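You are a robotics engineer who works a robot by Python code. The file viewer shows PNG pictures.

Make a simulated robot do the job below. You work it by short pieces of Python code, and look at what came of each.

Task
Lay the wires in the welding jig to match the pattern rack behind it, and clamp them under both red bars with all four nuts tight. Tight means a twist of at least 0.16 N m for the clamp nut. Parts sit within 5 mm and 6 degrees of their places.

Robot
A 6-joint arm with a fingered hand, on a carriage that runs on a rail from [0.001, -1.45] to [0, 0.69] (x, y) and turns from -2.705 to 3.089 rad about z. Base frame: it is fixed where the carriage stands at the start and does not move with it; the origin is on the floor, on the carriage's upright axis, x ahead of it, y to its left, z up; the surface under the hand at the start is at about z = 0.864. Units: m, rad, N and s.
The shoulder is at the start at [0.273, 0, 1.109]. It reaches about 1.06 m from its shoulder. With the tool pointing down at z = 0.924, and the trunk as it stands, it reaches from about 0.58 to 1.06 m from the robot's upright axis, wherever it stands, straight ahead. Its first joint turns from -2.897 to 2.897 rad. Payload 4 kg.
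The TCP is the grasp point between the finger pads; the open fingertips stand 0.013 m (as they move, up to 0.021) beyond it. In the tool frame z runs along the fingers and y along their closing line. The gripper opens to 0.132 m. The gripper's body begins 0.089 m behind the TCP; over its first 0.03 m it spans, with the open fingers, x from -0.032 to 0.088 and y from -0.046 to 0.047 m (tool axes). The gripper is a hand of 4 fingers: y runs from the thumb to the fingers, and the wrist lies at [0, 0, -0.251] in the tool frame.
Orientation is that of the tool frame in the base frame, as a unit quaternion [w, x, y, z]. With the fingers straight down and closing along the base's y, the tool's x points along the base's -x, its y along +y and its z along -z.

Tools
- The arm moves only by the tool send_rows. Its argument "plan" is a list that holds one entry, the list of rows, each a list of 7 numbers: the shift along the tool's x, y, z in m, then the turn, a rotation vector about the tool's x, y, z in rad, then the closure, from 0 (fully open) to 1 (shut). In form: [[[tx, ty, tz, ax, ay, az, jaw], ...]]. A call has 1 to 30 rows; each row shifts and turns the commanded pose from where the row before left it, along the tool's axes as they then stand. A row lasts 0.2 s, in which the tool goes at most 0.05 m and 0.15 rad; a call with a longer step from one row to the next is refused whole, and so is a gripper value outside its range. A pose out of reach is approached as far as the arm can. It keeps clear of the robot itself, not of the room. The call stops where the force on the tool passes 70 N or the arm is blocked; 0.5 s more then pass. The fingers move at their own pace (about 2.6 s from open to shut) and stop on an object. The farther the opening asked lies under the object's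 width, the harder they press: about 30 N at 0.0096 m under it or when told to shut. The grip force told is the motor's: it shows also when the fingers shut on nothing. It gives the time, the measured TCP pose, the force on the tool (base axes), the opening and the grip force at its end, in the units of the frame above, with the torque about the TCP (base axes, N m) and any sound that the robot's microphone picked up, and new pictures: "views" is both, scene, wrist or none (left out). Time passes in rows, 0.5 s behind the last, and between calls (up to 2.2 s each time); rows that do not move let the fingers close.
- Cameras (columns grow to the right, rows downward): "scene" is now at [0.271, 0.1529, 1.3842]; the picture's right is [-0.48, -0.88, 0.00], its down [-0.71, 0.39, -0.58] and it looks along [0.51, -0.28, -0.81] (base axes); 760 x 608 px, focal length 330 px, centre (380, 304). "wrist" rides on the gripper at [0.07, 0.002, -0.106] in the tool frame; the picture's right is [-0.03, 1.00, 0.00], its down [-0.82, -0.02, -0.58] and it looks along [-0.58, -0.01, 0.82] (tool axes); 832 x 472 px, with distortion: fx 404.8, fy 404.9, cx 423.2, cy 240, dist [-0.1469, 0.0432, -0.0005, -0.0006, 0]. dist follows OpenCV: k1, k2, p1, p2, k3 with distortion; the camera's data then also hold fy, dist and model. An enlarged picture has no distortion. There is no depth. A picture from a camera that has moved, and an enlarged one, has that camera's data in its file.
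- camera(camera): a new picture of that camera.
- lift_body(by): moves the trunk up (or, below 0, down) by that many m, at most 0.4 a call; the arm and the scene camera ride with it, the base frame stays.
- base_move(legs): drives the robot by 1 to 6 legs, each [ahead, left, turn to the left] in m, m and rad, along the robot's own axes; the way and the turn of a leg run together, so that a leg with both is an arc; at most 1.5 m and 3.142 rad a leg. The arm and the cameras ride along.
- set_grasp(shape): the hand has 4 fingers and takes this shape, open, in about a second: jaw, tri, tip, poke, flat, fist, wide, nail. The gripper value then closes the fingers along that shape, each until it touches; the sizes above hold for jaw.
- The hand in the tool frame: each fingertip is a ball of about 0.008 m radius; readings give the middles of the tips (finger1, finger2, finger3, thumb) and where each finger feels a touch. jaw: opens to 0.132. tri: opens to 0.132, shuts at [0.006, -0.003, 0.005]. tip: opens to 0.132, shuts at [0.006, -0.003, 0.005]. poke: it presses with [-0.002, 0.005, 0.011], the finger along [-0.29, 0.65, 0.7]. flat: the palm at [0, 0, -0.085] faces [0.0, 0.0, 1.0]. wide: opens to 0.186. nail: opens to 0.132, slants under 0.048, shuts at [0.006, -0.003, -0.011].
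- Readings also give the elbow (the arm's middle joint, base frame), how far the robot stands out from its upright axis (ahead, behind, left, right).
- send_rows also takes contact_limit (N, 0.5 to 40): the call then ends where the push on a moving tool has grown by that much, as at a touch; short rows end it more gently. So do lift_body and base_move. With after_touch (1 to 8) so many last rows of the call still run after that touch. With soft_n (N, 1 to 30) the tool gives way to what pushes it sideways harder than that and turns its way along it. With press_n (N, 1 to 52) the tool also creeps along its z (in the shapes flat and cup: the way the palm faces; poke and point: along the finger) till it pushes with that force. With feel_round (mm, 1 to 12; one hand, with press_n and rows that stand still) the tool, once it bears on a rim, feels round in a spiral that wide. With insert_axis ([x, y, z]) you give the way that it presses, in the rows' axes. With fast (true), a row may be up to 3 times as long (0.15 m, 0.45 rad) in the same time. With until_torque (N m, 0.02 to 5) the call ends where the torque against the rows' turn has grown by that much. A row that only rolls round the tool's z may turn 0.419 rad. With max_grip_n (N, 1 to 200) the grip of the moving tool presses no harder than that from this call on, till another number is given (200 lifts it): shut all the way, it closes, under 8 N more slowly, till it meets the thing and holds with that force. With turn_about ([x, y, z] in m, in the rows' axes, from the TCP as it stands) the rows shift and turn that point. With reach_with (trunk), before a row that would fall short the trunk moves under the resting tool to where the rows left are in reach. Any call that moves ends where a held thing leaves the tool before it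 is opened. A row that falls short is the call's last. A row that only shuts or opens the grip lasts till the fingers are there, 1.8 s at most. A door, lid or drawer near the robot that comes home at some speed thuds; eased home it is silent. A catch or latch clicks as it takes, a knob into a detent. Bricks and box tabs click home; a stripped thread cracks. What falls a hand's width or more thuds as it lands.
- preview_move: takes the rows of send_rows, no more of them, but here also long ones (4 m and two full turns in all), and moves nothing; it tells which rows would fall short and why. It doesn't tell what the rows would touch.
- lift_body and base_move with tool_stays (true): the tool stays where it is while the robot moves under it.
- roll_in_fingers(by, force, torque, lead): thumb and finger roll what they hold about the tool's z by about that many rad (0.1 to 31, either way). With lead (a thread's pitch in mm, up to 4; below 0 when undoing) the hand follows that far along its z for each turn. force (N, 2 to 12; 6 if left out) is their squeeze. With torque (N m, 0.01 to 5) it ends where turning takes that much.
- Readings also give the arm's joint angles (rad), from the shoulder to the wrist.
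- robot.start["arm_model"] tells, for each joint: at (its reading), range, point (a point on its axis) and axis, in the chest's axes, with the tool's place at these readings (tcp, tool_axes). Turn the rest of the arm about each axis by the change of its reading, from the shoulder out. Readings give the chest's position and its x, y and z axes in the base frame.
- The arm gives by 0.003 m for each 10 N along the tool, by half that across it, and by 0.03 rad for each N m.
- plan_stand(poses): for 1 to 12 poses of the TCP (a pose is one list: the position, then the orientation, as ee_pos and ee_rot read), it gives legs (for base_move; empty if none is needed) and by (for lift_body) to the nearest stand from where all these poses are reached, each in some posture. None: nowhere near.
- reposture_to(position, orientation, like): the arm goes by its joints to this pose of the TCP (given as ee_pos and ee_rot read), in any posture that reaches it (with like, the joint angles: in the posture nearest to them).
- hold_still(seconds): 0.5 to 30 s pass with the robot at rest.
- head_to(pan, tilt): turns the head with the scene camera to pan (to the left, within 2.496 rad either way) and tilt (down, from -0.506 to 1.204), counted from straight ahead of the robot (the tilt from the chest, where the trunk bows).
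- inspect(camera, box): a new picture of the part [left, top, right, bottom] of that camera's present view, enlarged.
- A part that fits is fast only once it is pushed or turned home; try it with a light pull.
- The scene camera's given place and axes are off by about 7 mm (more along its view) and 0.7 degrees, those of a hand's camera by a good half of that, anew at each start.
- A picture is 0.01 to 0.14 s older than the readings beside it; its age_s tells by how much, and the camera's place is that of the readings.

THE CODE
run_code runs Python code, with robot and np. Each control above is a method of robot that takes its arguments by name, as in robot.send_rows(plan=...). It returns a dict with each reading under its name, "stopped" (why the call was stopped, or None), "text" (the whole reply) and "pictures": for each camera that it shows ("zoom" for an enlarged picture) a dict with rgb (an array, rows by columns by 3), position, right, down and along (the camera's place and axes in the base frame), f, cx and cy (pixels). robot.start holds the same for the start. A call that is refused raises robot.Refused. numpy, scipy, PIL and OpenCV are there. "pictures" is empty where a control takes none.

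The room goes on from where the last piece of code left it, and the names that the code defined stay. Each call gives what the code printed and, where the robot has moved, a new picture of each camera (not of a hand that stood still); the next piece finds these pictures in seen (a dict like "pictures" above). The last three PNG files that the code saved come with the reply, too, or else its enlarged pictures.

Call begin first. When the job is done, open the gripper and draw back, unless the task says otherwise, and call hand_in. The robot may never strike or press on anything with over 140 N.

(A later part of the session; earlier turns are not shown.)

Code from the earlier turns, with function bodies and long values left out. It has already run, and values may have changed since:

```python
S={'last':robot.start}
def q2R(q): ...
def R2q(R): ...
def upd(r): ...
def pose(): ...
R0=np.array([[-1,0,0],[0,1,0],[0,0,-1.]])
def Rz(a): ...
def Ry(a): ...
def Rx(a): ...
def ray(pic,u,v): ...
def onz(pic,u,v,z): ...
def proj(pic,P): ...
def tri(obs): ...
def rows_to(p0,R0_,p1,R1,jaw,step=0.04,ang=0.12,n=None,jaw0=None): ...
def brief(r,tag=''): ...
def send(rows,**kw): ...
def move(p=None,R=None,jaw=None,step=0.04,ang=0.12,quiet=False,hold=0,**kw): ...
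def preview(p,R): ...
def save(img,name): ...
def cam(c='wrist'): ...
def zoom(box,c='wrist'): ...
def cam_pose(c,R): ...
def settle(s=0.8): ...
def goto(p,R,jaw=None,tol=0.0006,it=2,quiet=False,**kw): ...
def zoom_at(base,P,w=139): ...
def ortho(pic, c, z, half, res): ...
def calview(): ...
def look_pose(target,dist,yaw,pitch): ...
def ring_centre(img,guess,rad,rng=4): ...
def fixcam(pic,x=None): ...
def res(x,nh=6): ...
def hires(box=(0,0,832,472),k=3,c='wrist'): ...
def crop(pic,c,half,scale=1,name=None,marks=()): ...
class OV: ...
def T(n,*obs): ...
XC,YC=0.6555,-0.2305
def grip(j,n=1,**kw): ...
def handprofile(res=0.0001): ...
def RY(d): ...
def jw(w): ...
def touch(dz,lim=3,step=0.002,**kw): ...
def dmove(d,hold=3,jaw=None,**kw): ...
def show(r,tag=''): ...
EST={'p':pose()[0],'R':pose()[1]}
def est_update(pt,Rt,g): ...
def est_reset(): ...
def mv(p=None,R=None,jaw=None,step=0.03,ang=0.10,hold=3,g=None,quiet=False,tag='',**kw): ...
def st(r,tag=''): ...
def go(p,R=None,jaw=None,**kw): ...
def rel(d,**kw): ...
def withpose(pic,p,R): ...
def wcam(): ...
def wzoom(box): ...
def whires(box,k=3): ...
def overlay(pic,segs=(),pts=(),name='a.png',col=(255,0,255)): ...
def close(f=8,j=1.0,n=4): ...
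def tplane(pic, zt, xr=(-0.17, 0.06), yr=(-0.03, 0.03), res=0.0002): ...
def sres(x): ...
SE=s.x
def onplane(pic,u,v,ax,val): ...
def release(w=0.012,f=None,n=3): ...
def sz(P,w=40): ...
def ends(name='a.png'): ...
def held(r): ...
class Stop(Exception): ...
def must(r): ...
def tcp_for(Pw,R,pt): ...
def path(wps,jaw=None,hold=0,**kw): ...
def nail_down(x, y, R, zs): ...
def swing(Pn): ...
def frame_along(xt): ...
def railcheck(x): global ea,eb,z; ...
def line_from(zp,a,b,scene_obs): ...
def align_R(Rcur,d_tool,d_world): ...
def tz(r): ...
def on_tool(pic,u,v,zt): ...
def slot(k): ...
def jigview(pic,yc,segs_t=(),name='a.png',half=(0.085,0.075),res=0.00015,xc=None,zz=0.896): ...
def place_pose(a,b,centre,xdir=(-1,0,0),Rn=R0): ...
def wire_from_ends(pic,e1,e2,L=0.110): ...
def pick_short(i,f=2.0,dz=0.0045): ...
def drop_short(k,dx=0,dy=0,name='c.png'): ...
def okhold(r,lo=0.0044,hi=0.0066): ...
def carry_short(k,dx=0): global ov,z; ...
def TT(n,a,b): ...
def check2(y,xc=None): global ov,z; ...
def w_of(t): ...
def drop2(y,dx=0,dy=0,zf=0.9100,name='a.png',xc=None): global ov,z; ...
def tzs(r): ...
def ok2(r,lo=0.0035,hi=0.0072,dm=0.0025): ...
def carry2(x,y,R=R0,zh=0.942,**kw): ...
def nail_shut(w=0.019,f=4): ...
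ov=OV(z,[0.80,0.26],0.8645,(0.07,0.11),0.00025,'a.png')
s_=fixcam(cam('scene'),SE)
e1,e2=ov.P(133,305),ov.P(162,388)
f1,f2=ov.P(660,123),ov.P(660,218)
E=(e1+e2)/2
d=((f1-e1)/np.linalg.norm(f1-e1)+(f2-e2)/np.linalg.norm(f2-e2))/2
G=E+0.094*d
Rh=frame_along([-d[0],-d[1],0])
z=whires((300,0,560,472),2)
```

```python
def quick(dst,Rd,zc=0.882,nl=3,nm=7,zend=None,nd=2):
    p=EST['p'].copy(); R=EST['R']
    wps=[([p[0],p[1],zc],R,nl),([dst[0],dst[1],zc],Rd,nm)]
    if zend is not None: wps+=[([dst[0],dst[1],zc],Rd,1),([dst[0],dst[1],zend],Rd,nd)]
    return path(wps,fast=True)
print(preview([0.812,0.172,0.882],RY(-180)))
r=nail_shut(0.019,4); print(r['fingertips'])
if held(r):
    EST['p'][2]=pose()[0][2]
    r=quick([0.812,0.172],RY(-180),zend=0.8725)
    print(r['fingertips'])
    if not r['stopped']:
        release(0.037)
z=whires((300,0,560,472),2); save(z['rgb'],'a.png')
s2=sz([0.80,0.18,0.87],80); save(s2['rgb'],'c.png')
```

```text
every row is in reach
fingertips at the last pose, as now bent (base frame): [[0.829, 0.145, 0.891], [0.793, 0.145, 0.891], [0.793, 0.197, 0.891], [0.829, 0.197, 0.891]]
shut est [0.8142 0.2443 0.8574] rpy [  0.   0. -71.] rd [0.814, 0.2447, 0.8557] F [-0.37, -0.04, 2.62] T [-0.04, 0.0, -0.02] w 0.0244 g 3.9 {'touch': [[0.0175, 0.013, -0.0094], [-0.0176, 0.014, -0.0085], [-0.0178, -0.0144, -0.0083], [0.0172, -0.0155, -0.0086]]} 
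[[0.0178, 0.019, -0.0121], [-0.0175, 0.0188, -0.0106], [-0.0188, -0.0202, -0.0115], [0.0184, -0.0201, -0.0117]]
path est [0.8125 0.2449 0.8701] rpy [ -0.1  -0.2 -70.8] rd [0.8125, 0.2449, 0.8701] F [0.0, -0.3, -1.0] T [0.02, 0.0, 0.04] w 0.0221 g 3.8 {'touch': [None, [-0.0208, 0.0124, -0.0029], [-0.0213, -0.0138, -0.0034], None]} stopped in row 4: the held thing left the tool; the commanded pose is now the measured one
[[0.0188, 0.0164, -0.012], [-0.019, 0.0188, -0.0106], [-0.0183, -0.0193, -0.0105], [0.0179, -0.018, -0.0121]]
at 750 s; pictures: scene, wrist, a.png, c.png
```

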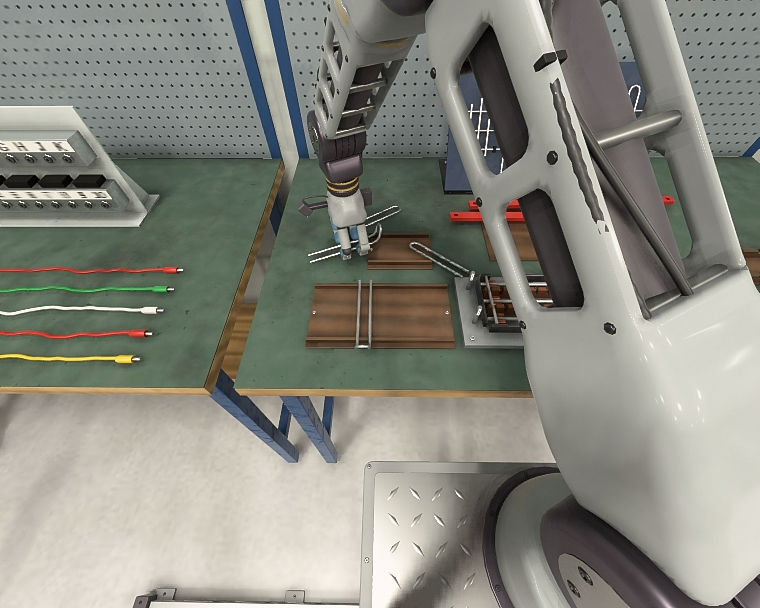

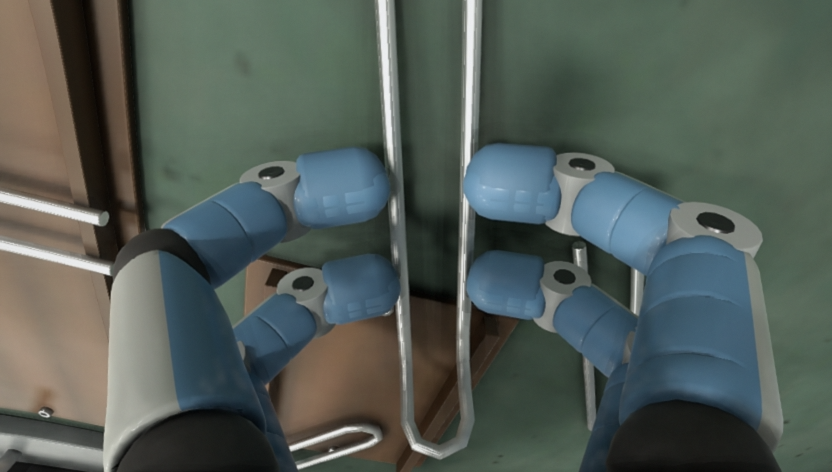

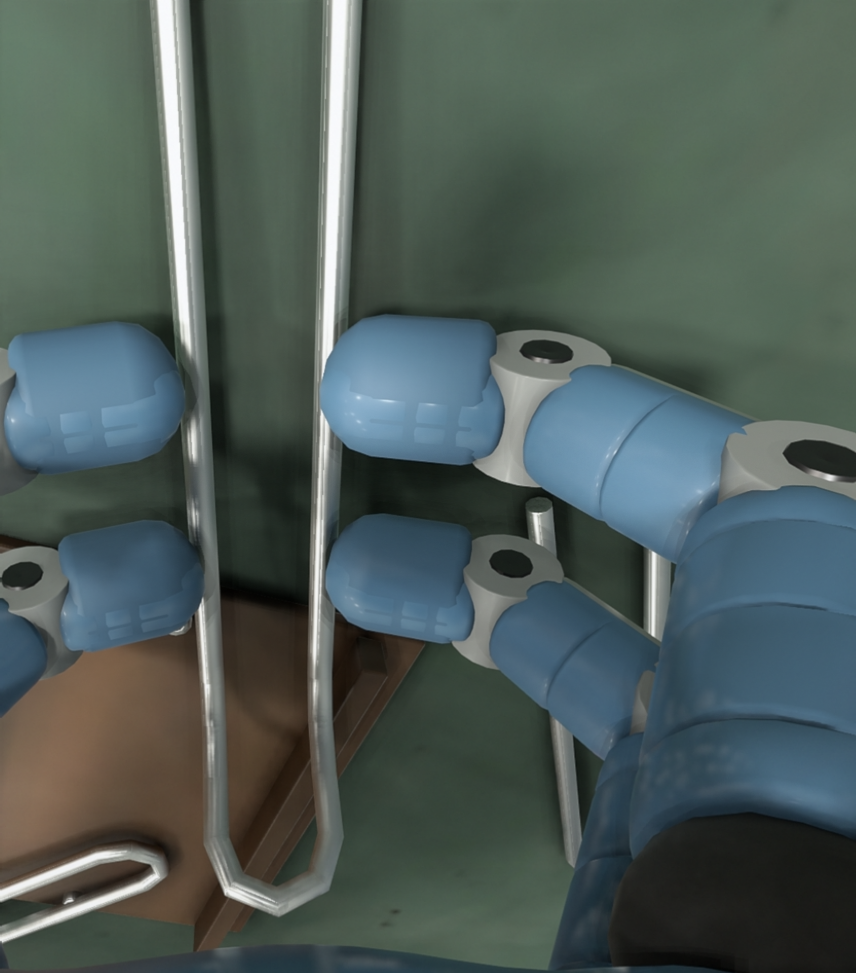

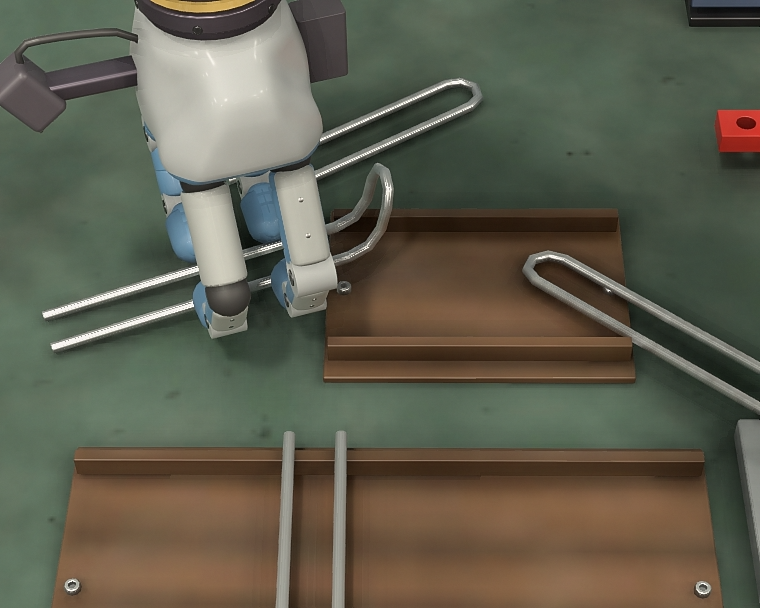

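```python
est_reset(); p=EST['p'].copy(); Rc=EST['R']
r=path([([p[0],p[1],0.876],Rc,1),([0.755,0.277,0.877],RY(-180),8),([0.6175,0.275,0.876],RY(-180),6)],fast=True)
print(r['fingertips'])
z=whires((300,0,560,472),2); save(z['rgb'],'a.png')
s2=sz([0.70,0.25,0.87],90); save(s2['rgb'],'c.png')
```

```text
path est [0.6177 0.2749 0.8757] rpy [   0.    0. -180.] rd [0.619, 0.2742, 0.8737] F [0.6, 1.2, -0.1] T [0.01, 0.0, 0.0] w 0.0177 g 0.1  
[[0.0177, 0.0163, -0.0107], [-0.0179, 0.0152, -0.0109], [-0.0173, -0.0152, -0.0106], [0.0182, -0.0179, -0.0113]]
at 754 s; pictures: scene, wrist, a.png, c.png
```

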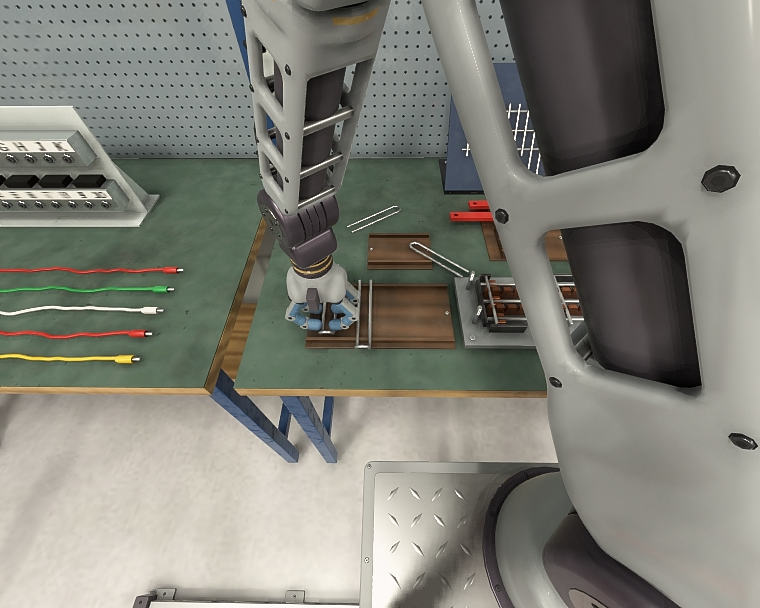

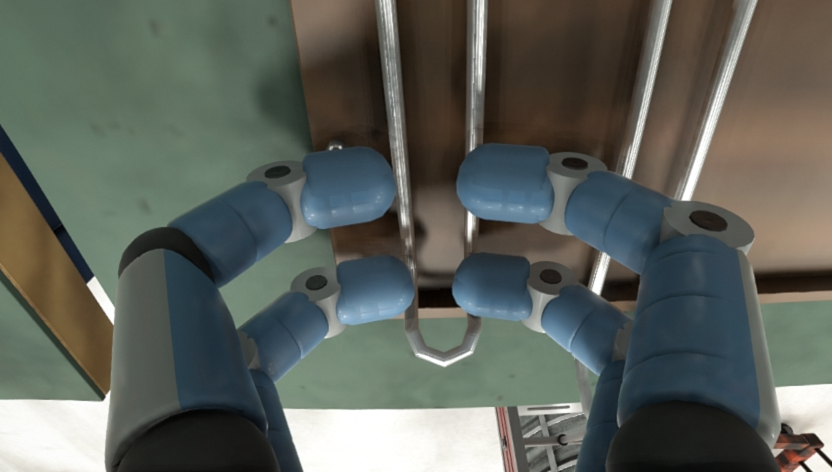

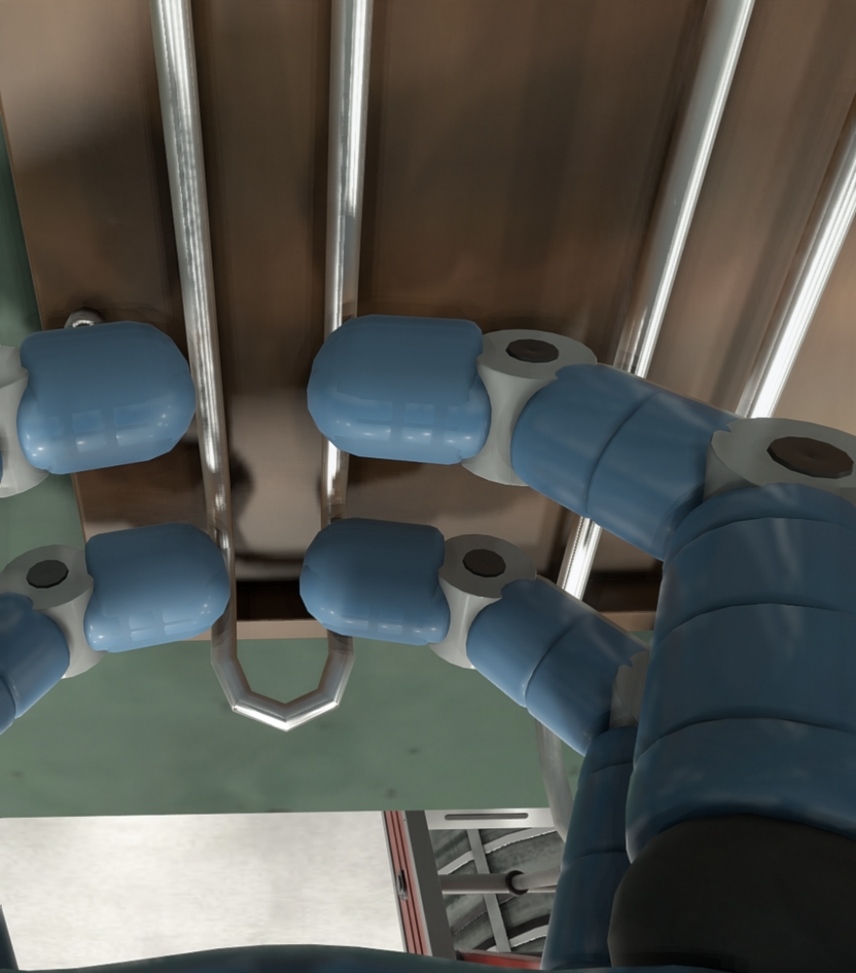

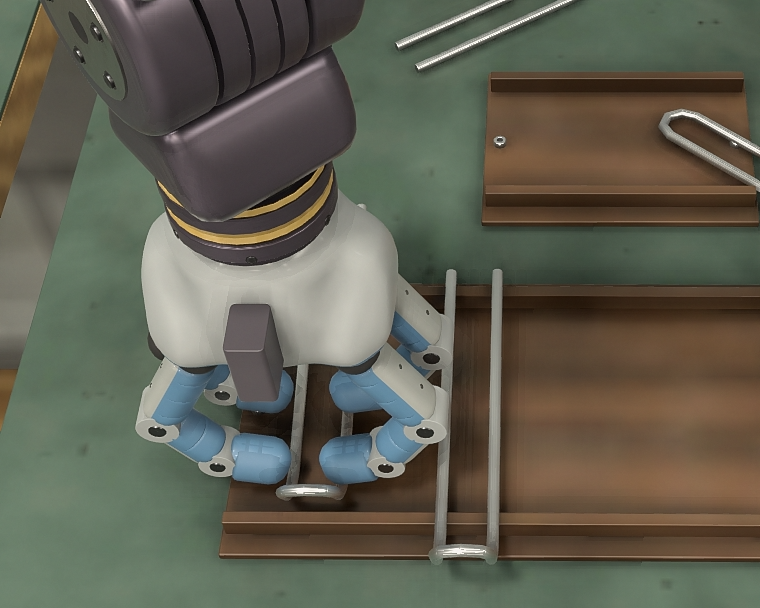

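```python
release(0.037)
r=mv([0.625,0.275,0.93],RY(-180),step=0.01)
r=go([0.675,0.275,0.93],RY(-180),step=0.015)
z=whires((230,0,640,472),3)
ov=OV(z,[0.665,0.25],0.873,(0.10,0.07),0.00025,'a.png')
s2=sz([0.66,0.25,0.87],70); save(s2['rgb'],'c.png')
```

```text
open est [0.6177 0.2749 0.8757] rpy [   0.    0. -180.] rd [0.6193, 0.2743, 0.8738] F [0.13, 0.17, 0.08] T [-0.01, -0.05, -0.02] w 0.035 g 0.1  
 est [0.6251 0.2747 0.9296] rpy [  0.  -0. 180.] rd [0.6255, 0.2737, 0.9282] F [-0.03, 0.11, -0.09] T [0.01, -0.02, 0.03] w 0.0354 g 0.2  
 est [0.6751 0.275  0.9304] rpy [  0.  -0. 180.] rd [0.6754, 0.2748, 0.9316] F [0.01, 0.23, 0.03] T [-0.01, -0.02, 0.01] w 0.0354 g 0.1
at 760 s; pictures: scene, wrist, a.png, c.png
```

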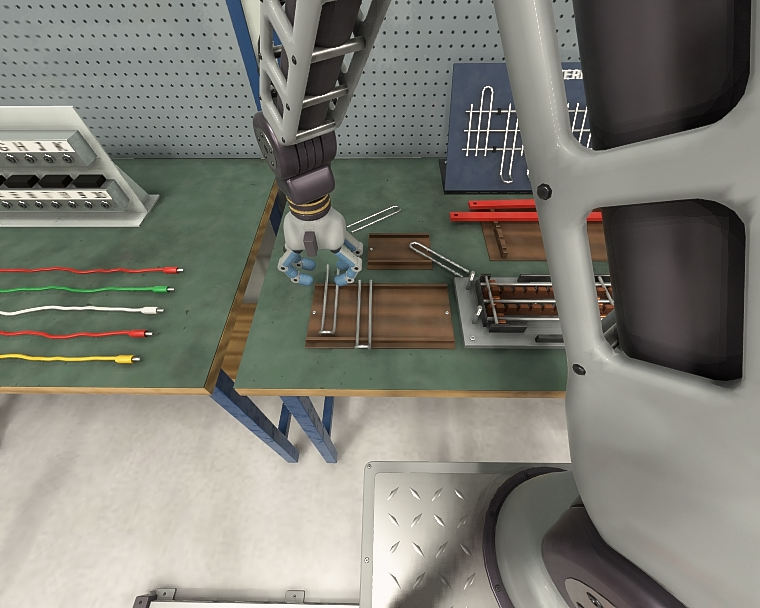

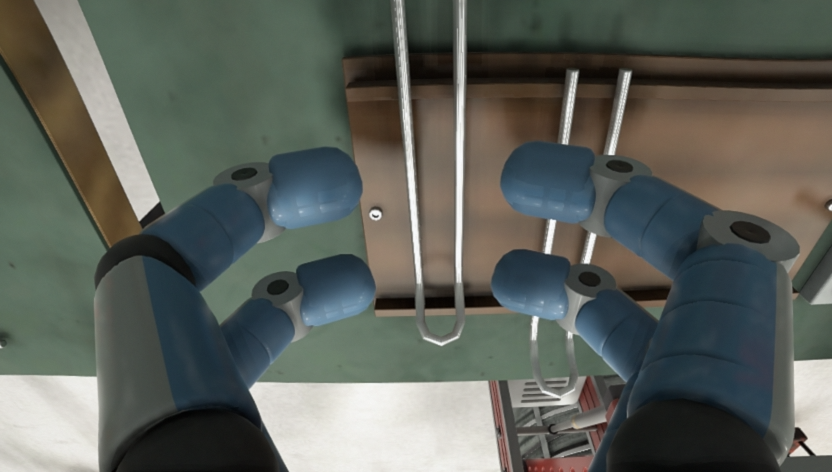

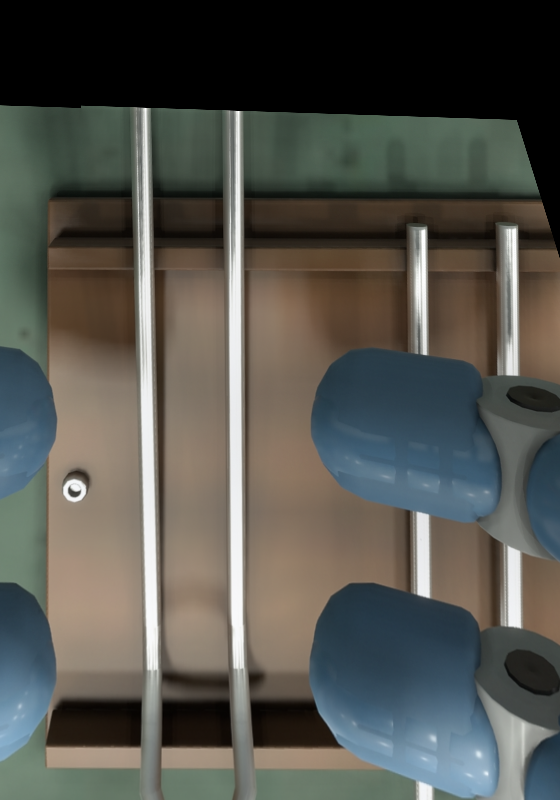

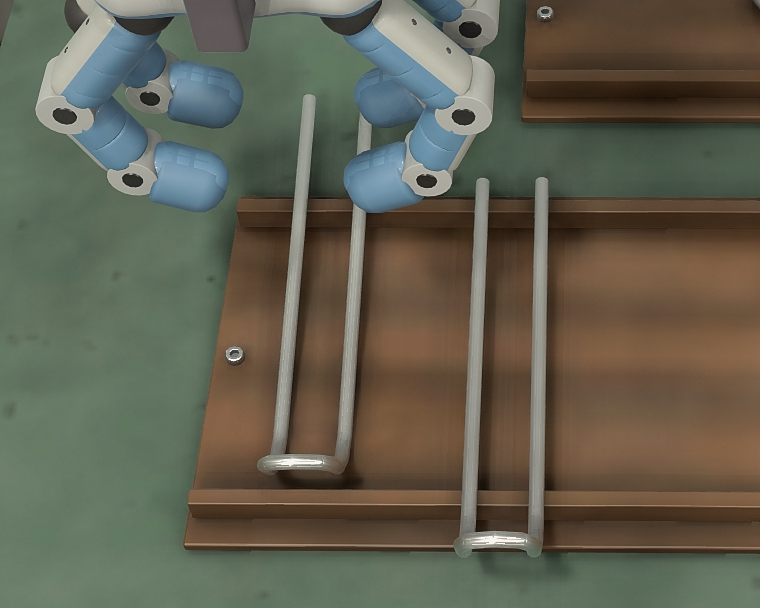

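```python
r=mv([0.66,0.23,0.975],RY(-180),step=0.02)
upd(robot.set_grasp(shape='jaw')); S['jaw']=0
r=mv([0.63,0.21,0.975],RY(-90),jaw=jw(0.045),ang=0.14,hold=0)
r=mv([0.614,0.205,0.96],R0,jaw=jw(0.045),ang=0.14)
r=go([0.614,0.205,0.915],R0,step=0.012)
z=whires((130,0,730,460),3)
ov=OV(z,[0.635,0.22],0.876,(0.10,0.07),0.0002,'a.png')
```

```text
est [0.66   0.2301 0.9749] rpy [  0.  -0. 180.] rd [0.6599, 0.2303, 0.9747] F [0.04, -0.2, -0.15] T [0.01, 0.03, 0.0] w 0.0354 g 0.0  
 est [0.631  0.2101 0.9745] rpy [  0.1   0.1 -90. ] rd [0.6316, 0.2101, 0.9741] F [-0.2, 0.1, 0.2] T [0.01, 0.03, -0.02] w 0.0461 g 0.0  
 est [0.6139 0.2047 0.9599] rpy [0.1 0.1 0.1] rd [0.6139, 0.2045, 0.9598] F [0.22, 0.34, 0.02] T [0.01, 0.01, 0.02] w 0.0461 g 0.0  
 est [0.6136 0.2049 0.915 ] rpy [0. 0. 0.] rd [0.6126, 0.2047, 0.9149] F [0.12, 0.3, 0.04] T [0.01, 0.02, 0.0] w 0.0461 g 0.0
at 770 s; pictures: scene, wrist, a.png
```

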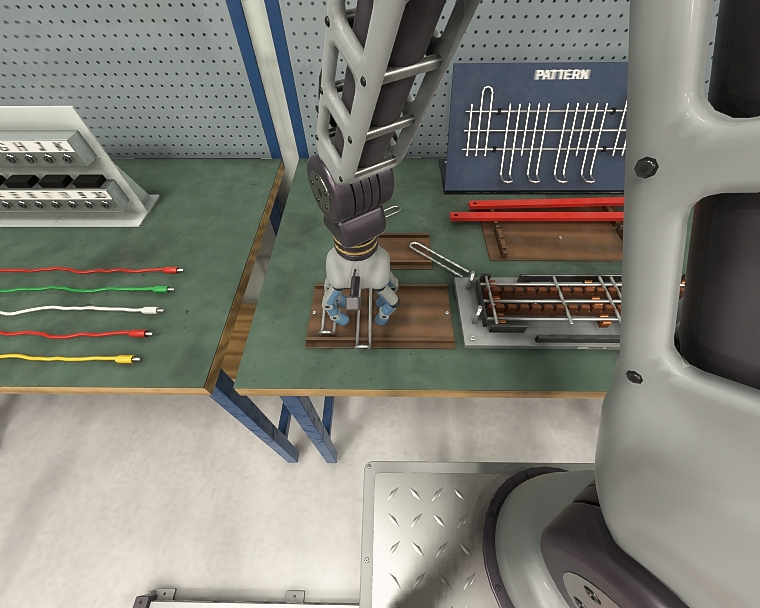

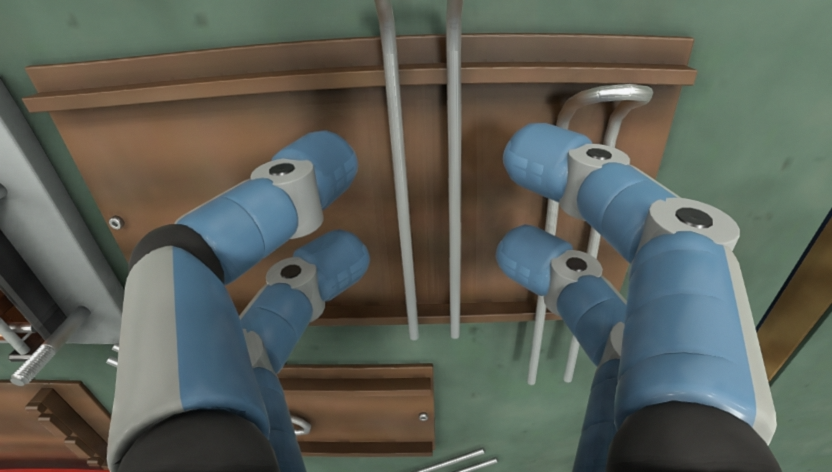

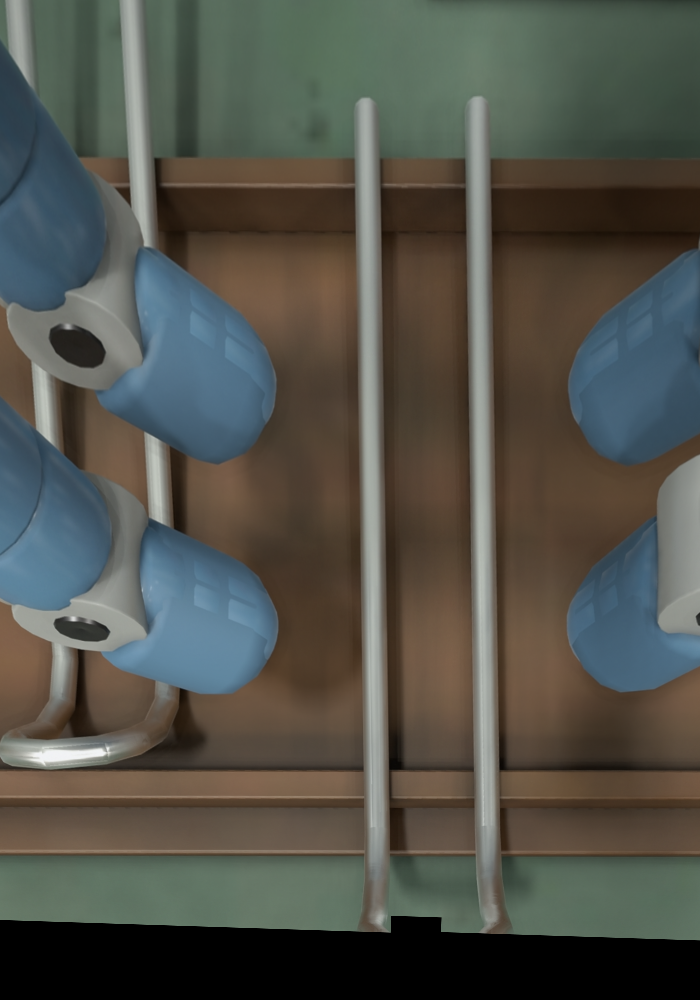

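```python
Rh=RY(0.9)
r=mv([0.614,0.2041,0.895],Rh,jaw=jw(0.040),step=0.008,quiet=True)
r=go([0.614,0.2041,0.8817],Rh,step=0.004)
r=close(3,j=jw(0.022),n=6); print(tzs(r))
```

```text
est [0.6143 0.2041 0.8816] rpy [-0.  -0.1  0.9] rd [0.6154, 0.2041, 0.8814] F [-0.17, -0.17, 0.69] T [0.0, -0.02, 0.02] w 0.0397 g 0.1  
close est [0.6143 0.2041 0.8816] rpy [-0.  -0.1  0.9] rd [0.6154, 0.2042, 0.8812] F [0.13, 0.04, 0.2] T [0.01, 0.02, 0.01] w 0.0247 g 2.8 {'touch': [[0.0181, 0.0149, 0.004], [-0.0184, 0.0138, 0.0049], [-0.0183, -0.0134, 0.0044], [0.0182, -0.0125, 0.0041]]} 
[[0.018, 0.021, 0.0048], [-0.018, 0.0195, 0.0046], [-0.018, -0.0195, 0.0047], [0.0188, -0.0192, 0.0048]]
[0.004, 0.0049, 0.0044, 0.0041]
at 776 s; pictures: scene, wrist
```

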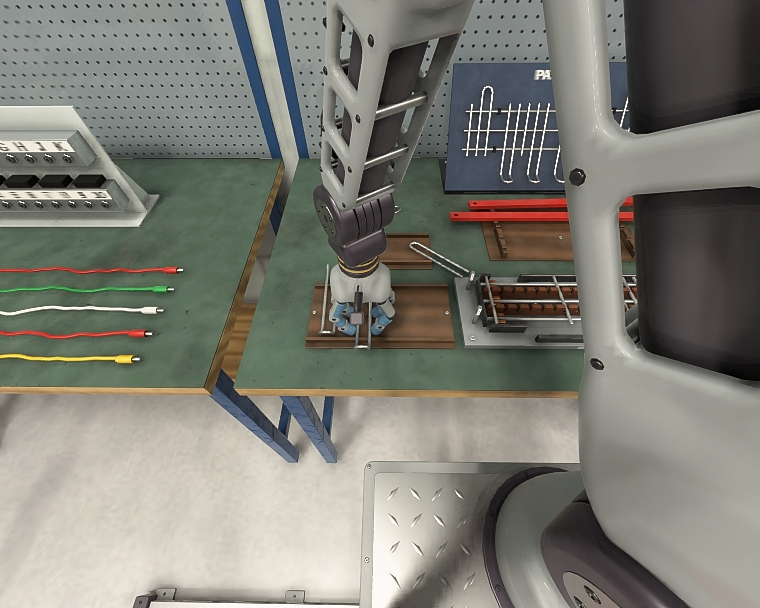

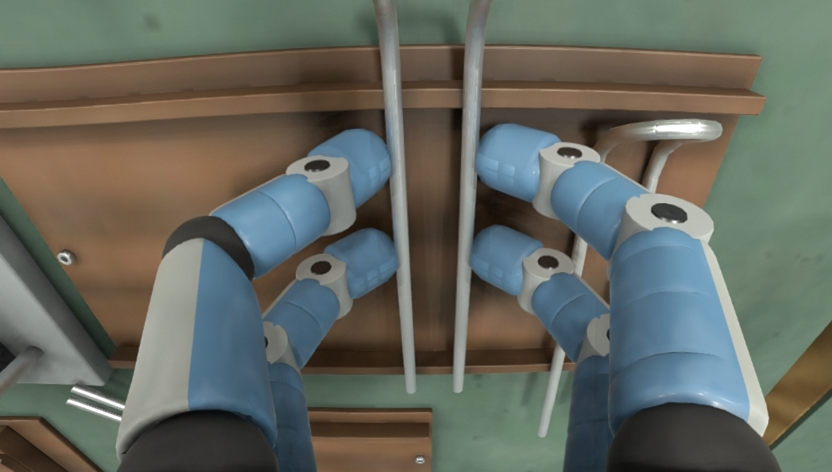

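```python
release(0.034)
r=mv([0.614,0.2041,0.8829],Rh,step=0.004,g=0)
r=close(3,j=jw(0.022),n=6); print(tzs(r))
```

```text
open est [0.6143 0.2041 0.8816] rpy [-0.  -0.1  0.9] rd [0.6154, 0.2041, 0.8814] F [-0.07, -0.05, -0.14] T [-0.01, 0.02, 0.0] w 0.0336 g 0.1  
 est [0.614  0.2041 0.8829] rpy [0.  0.  0.9] rd [0.6135, 0.2037, 0.8826] F [-0.05, -0.15, -0.15] T [-0.01, 0.01, 0.0] w 0.0336 g 0.0  
close est [0.614  0.2041 0.8829] rpy [0.  0.  0.9] rd [0.6136, 0.2037, 0.8825] F [-0.09, -0.05, -0.13] T [-0.01, 0.02, 0.03] w 0.0255 g 3.1 {'touch': [[0.0179, 0.0134, 0.0049], [-0.0178, 0.0143, 0.0053], [-0.0178, -0.013, 0.0049], [0.0178, -0.0132, 0.005]]} 
[[0.0181, 0.0202, 0.0049], [-0.0185, 0.0204, 0.0047], [-0.0178, -0.0203, 0.0046], [0.0182, -0.0197, 0.0057]]
[0.0049, 0.0053, 0.0049, 0.005]
at 780 s; pictures: scene, wrist
```

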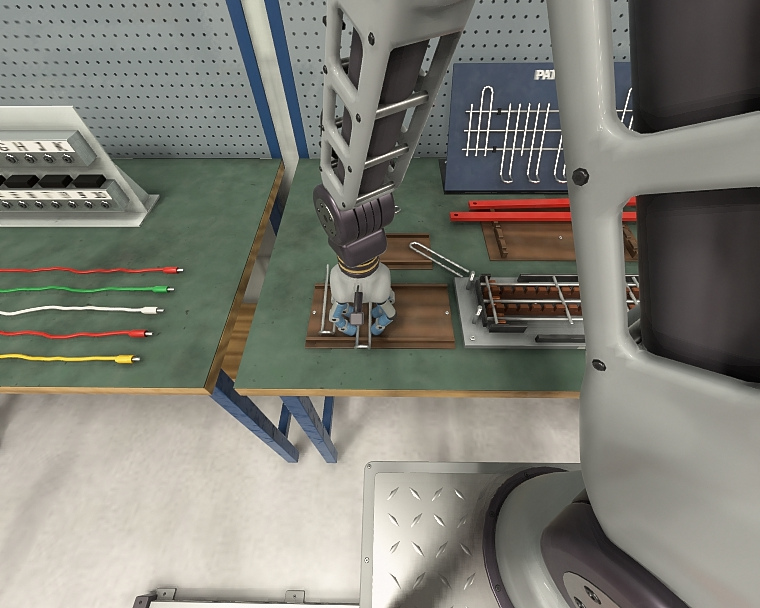

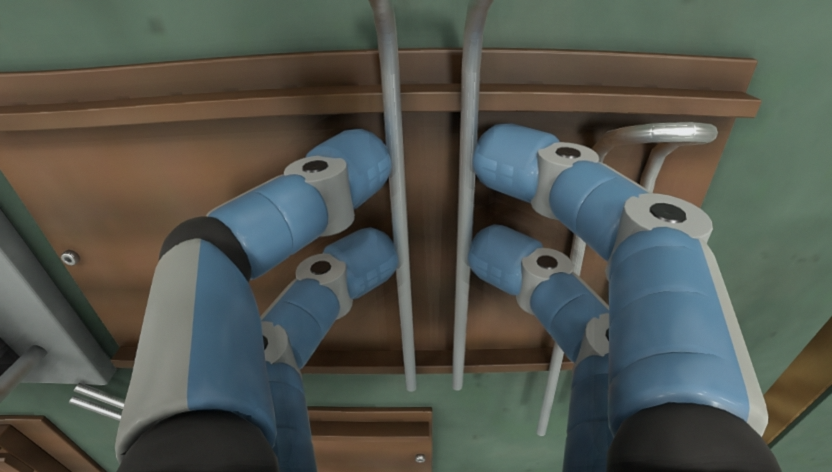

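```python
yk=slot(7.5)
carry2(XC+0.0545-0.099,yk+0.001,zh=0.947)
check2(yk)
```

```text
[0.0054, 0.0064, 0.0066, 0.0048] 0.0255
[0.0058, 0.006, 0.0061, 0.0051] 0.0255
 est [ 0.6108 -0.1966  0.9141] rpy [-0.  0.  0.] rd [0.6102, -0.1968, 0.9144] F [0.26, 0.19, -0.32] T [0.01, 0.0, -0.03] w 0.0249 g 3.2 {'touch': [[0.0185, 0.0138, 0.0063], [-0.0175, 0.0126, 0.0062], [-0.018, -0.0143, 0.006], [0.018, -0.0134, 0.0061]]} 
[0.0063, 0.0062, 0.006, 0.0061] 0.0249
at 790 s; pictures: scene, wrist, a.png
```

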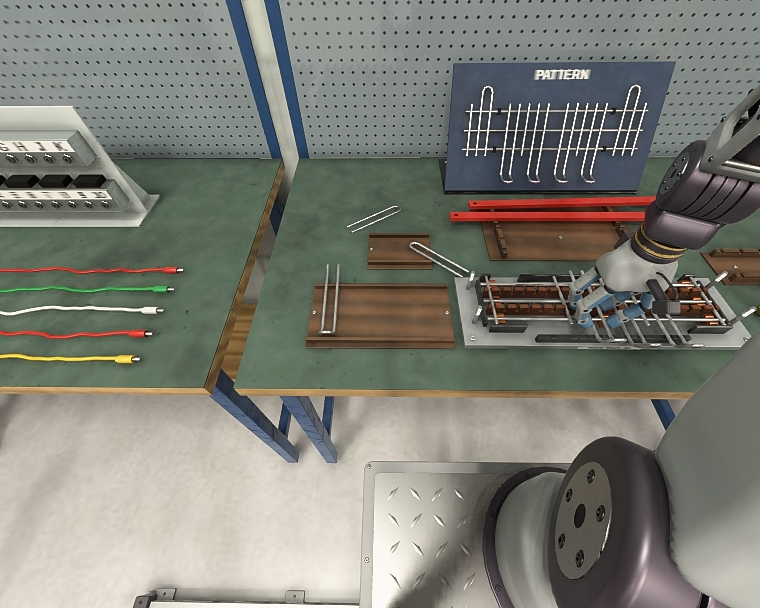

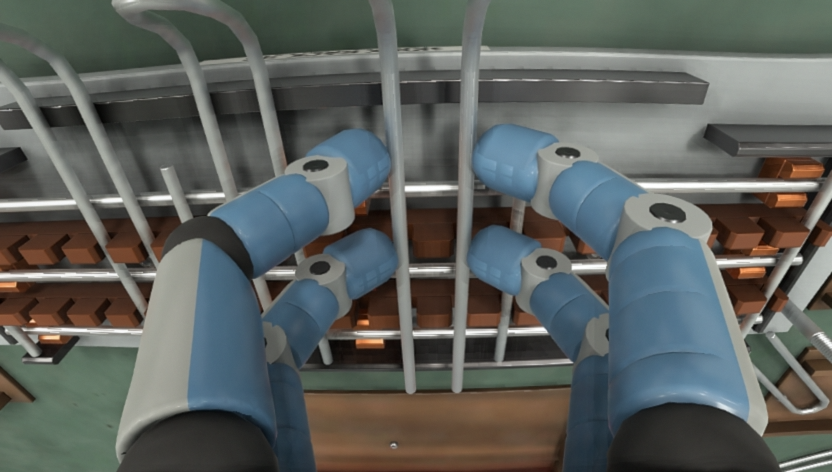

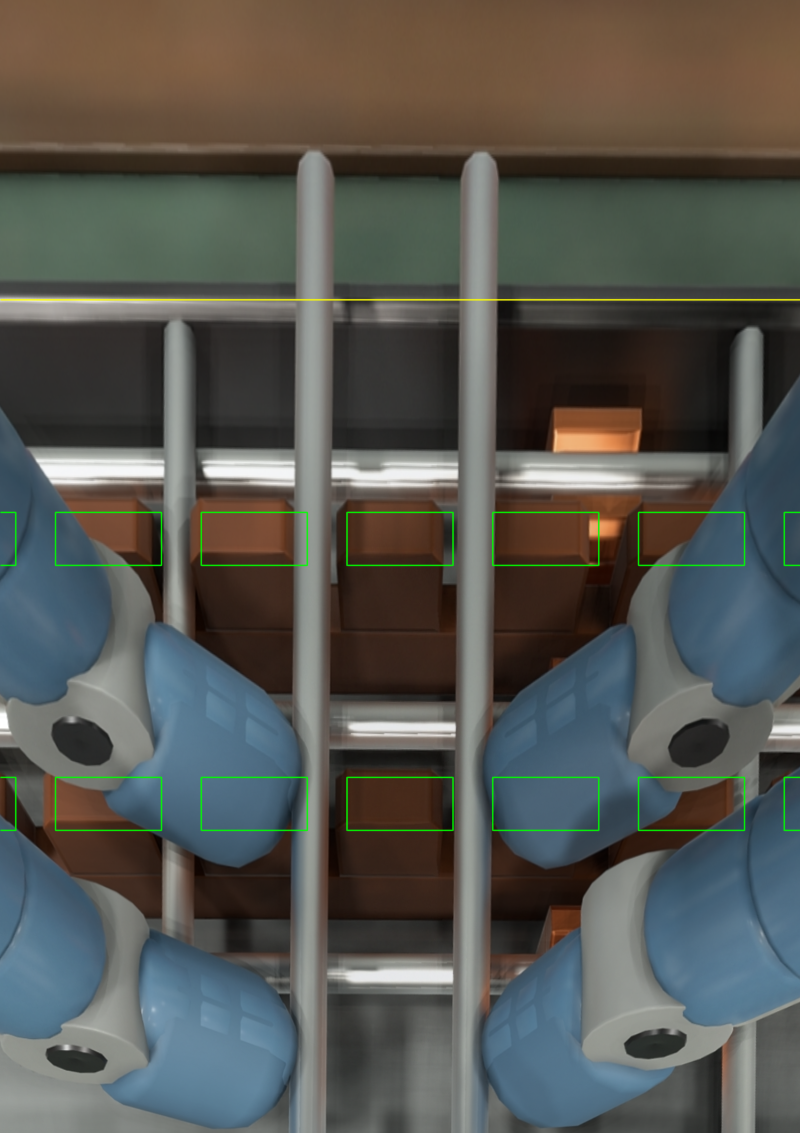

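```python
drop2(yk,dx=0.0006,dy=0.0002,xc=XC-0.015)
s2=sz([XC-0.02,yk,0.89],60); save(s2['rgb'],'c.png')
```

```text
est [ 0.6118 -0.197   0.9105] rpy [-0.1  0.   0.1] rd [0.6118, -0.197, 0.9105] F [-0.9, -0.4, 0.6] T [-0.03, -0.03, 0.0] w 0.0242 g 2.7 {'touch': [[0.0191, 0.0147, 0.006], [-0.0173, 0.0143, 0.0059], [-0.0187, -0.0148, 0.0079], [0.0181, -0.0126, 0.0059]]} stopped in row 4: the force on the tool changed by as much as was asked; the commanded pose now lies on the row's line, as far along as the tool got
open est [ 0.6118 -0.197   0.9105] rpy [-0.1  0.   0.1] rd [0.6118, -0.1969, 0.9106] F [0.18, 0.15, 0.42] T [0.02, -0.04, -0.02] w 0.0327 g 0.1
at 796 s; pictures: scene, wrist, a.png, c.png
```

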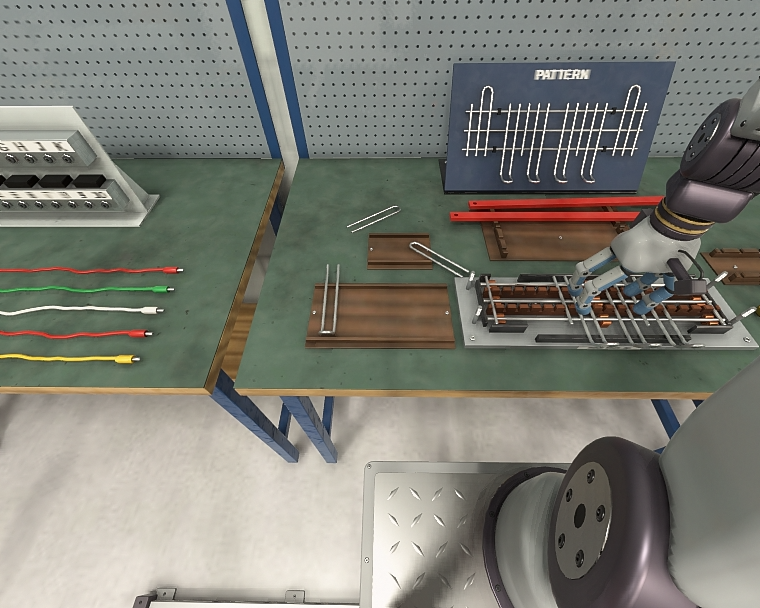

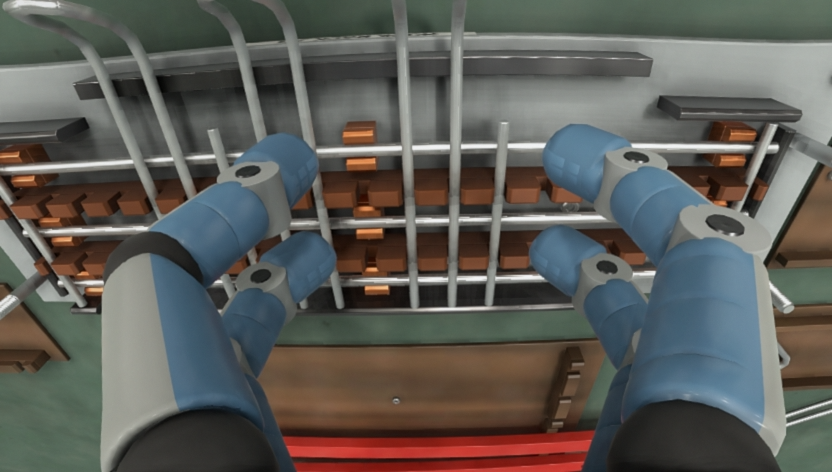

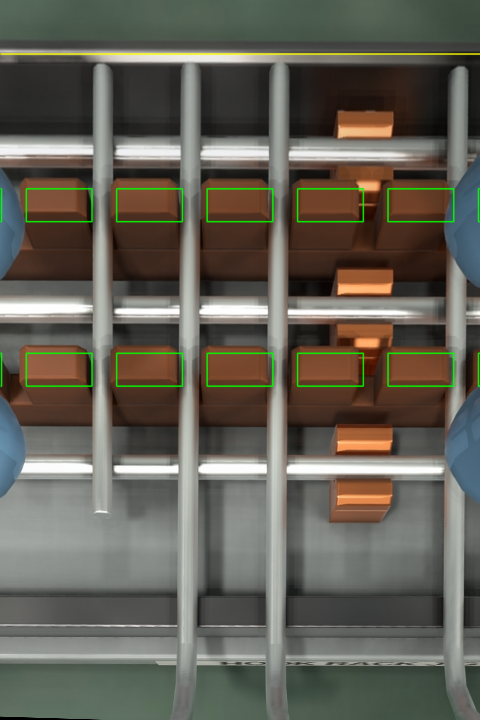

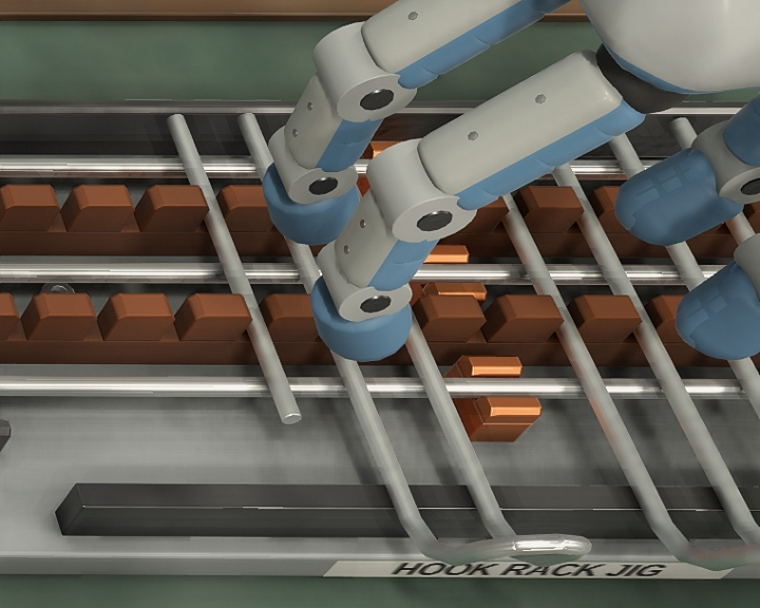

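```python
r=mv([0.62,-0.19,0.97],R0,step=0.02,hold=0,quiet=True)
r=mv([0.65,0.272,0.97],R0,step=0.045,hold=0,quiet=True)
r=go([0.65,0.272,0.94],R0,step=0.015)
z=whires((250,0,620,460),3)
ov=OV(z,[0.68,0.272],0.878,(0.10,0.05),0.0002,'a.png')
```

```text
est [0.6497 0.272  0.9399] rpy [-0.  0.  0.] rd [0.6489, 0.2718, 0.9395] F [-0.41, -0.22, -0.02] T [0.0, 0.02, -0.03] w 0.069 g 0.1
at 802 s; pictures: scene, wrist, a.png
```

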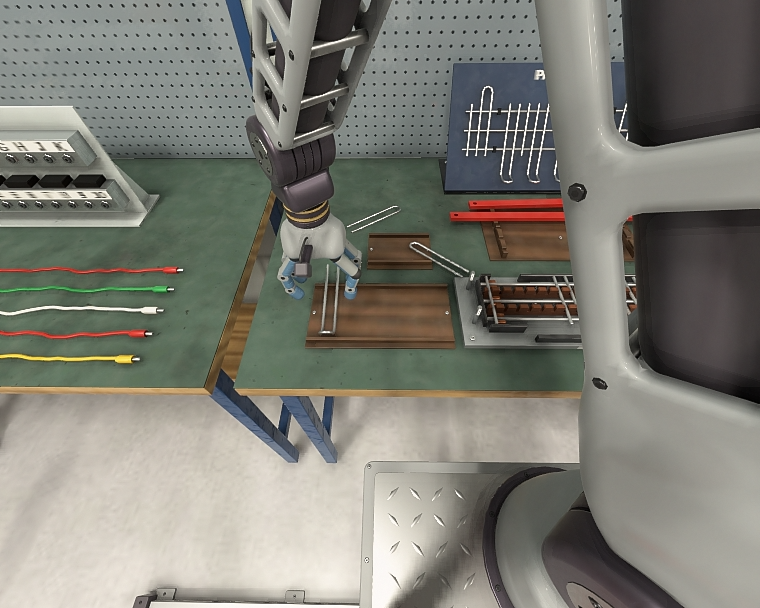

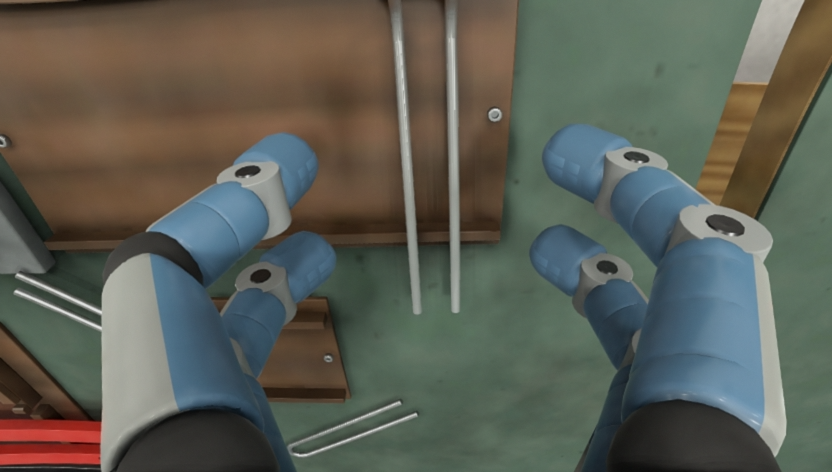

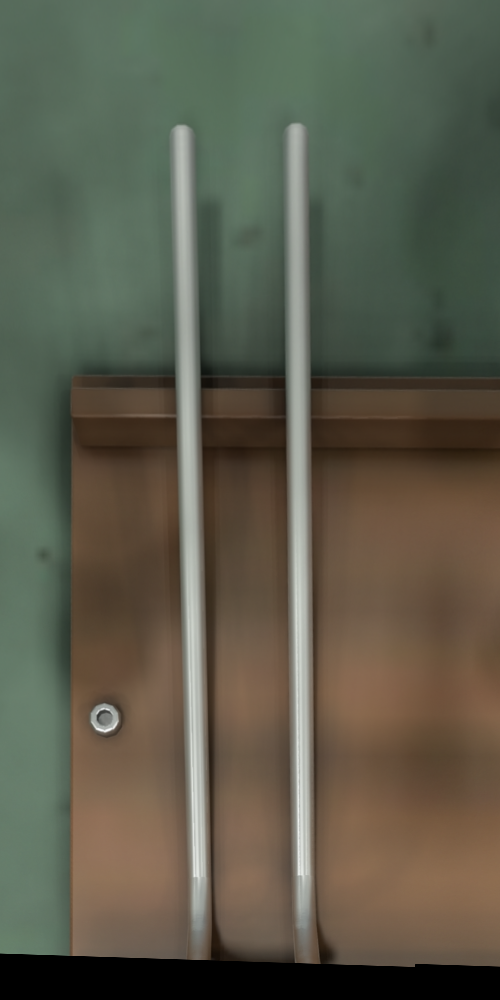

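```python
r=mv([0.65,0.272,0.965],R0,step=0.02,hold=0,quiet=True)
upd(robot.set_grasp(shape='nail')); S['jaw']=0
r=mv([0.648,0.2725,0.965],RY(-90),jaw=jw(0.037),ang=0.14,hold=0,quiet=True)
Rh=RY(-179)
r=mv([0.646,0.2725,0.95],Rh,jaw=jw(0.037),ang=0.14,quiet=True)
r=go([0.646,0.2725,0.885],Rh,step=0.015)
r=nail_down(0.646,0.2725,Rh,0.8637)
z=whires((300,0,560,472),2); save(z['rgb'],'a.png')
```

```text
est [0.6464 0.2724 0.885 ] rpy [   0.    0. -179.] rd [0.6474, 0.272, 0.885] F [0.0, 0.34, 0.11] T [0.01, -0.02, 0.03] w 0.0368 g 0.1  
 est [0.6443 0.2734 0.8611] rpy [   0.1    0.1 -178.9] rd [0.6443, 0.2734, 0.8611] F [0.2, 0.5, 0.2] T [-0.03, 0.0, 0.01] w 0.0369 g 0.1 {'touch': [None, [-0.02, 0.0224, -0.0028], None, None]} stopped in row 9: the force on the tool changed by as much as was asked; the commanded pose now lies on the row's line, as far along as the tool got
press est [0.6452 0.273  0.8607] rpy [   0.    0. -179.] rd [0.6443, 0.2734, 0.8607] F [0.26, -0.37, 2.57] T [0.02, 0.04, 0.06] w 0.0372 g 0.2 {'touch': [None, [-0.0191, 0.0218, -0.0028], [-0.019, -0.022, -0.003], None]}
at 816 s; pictures: scene, wrist, a.png
```

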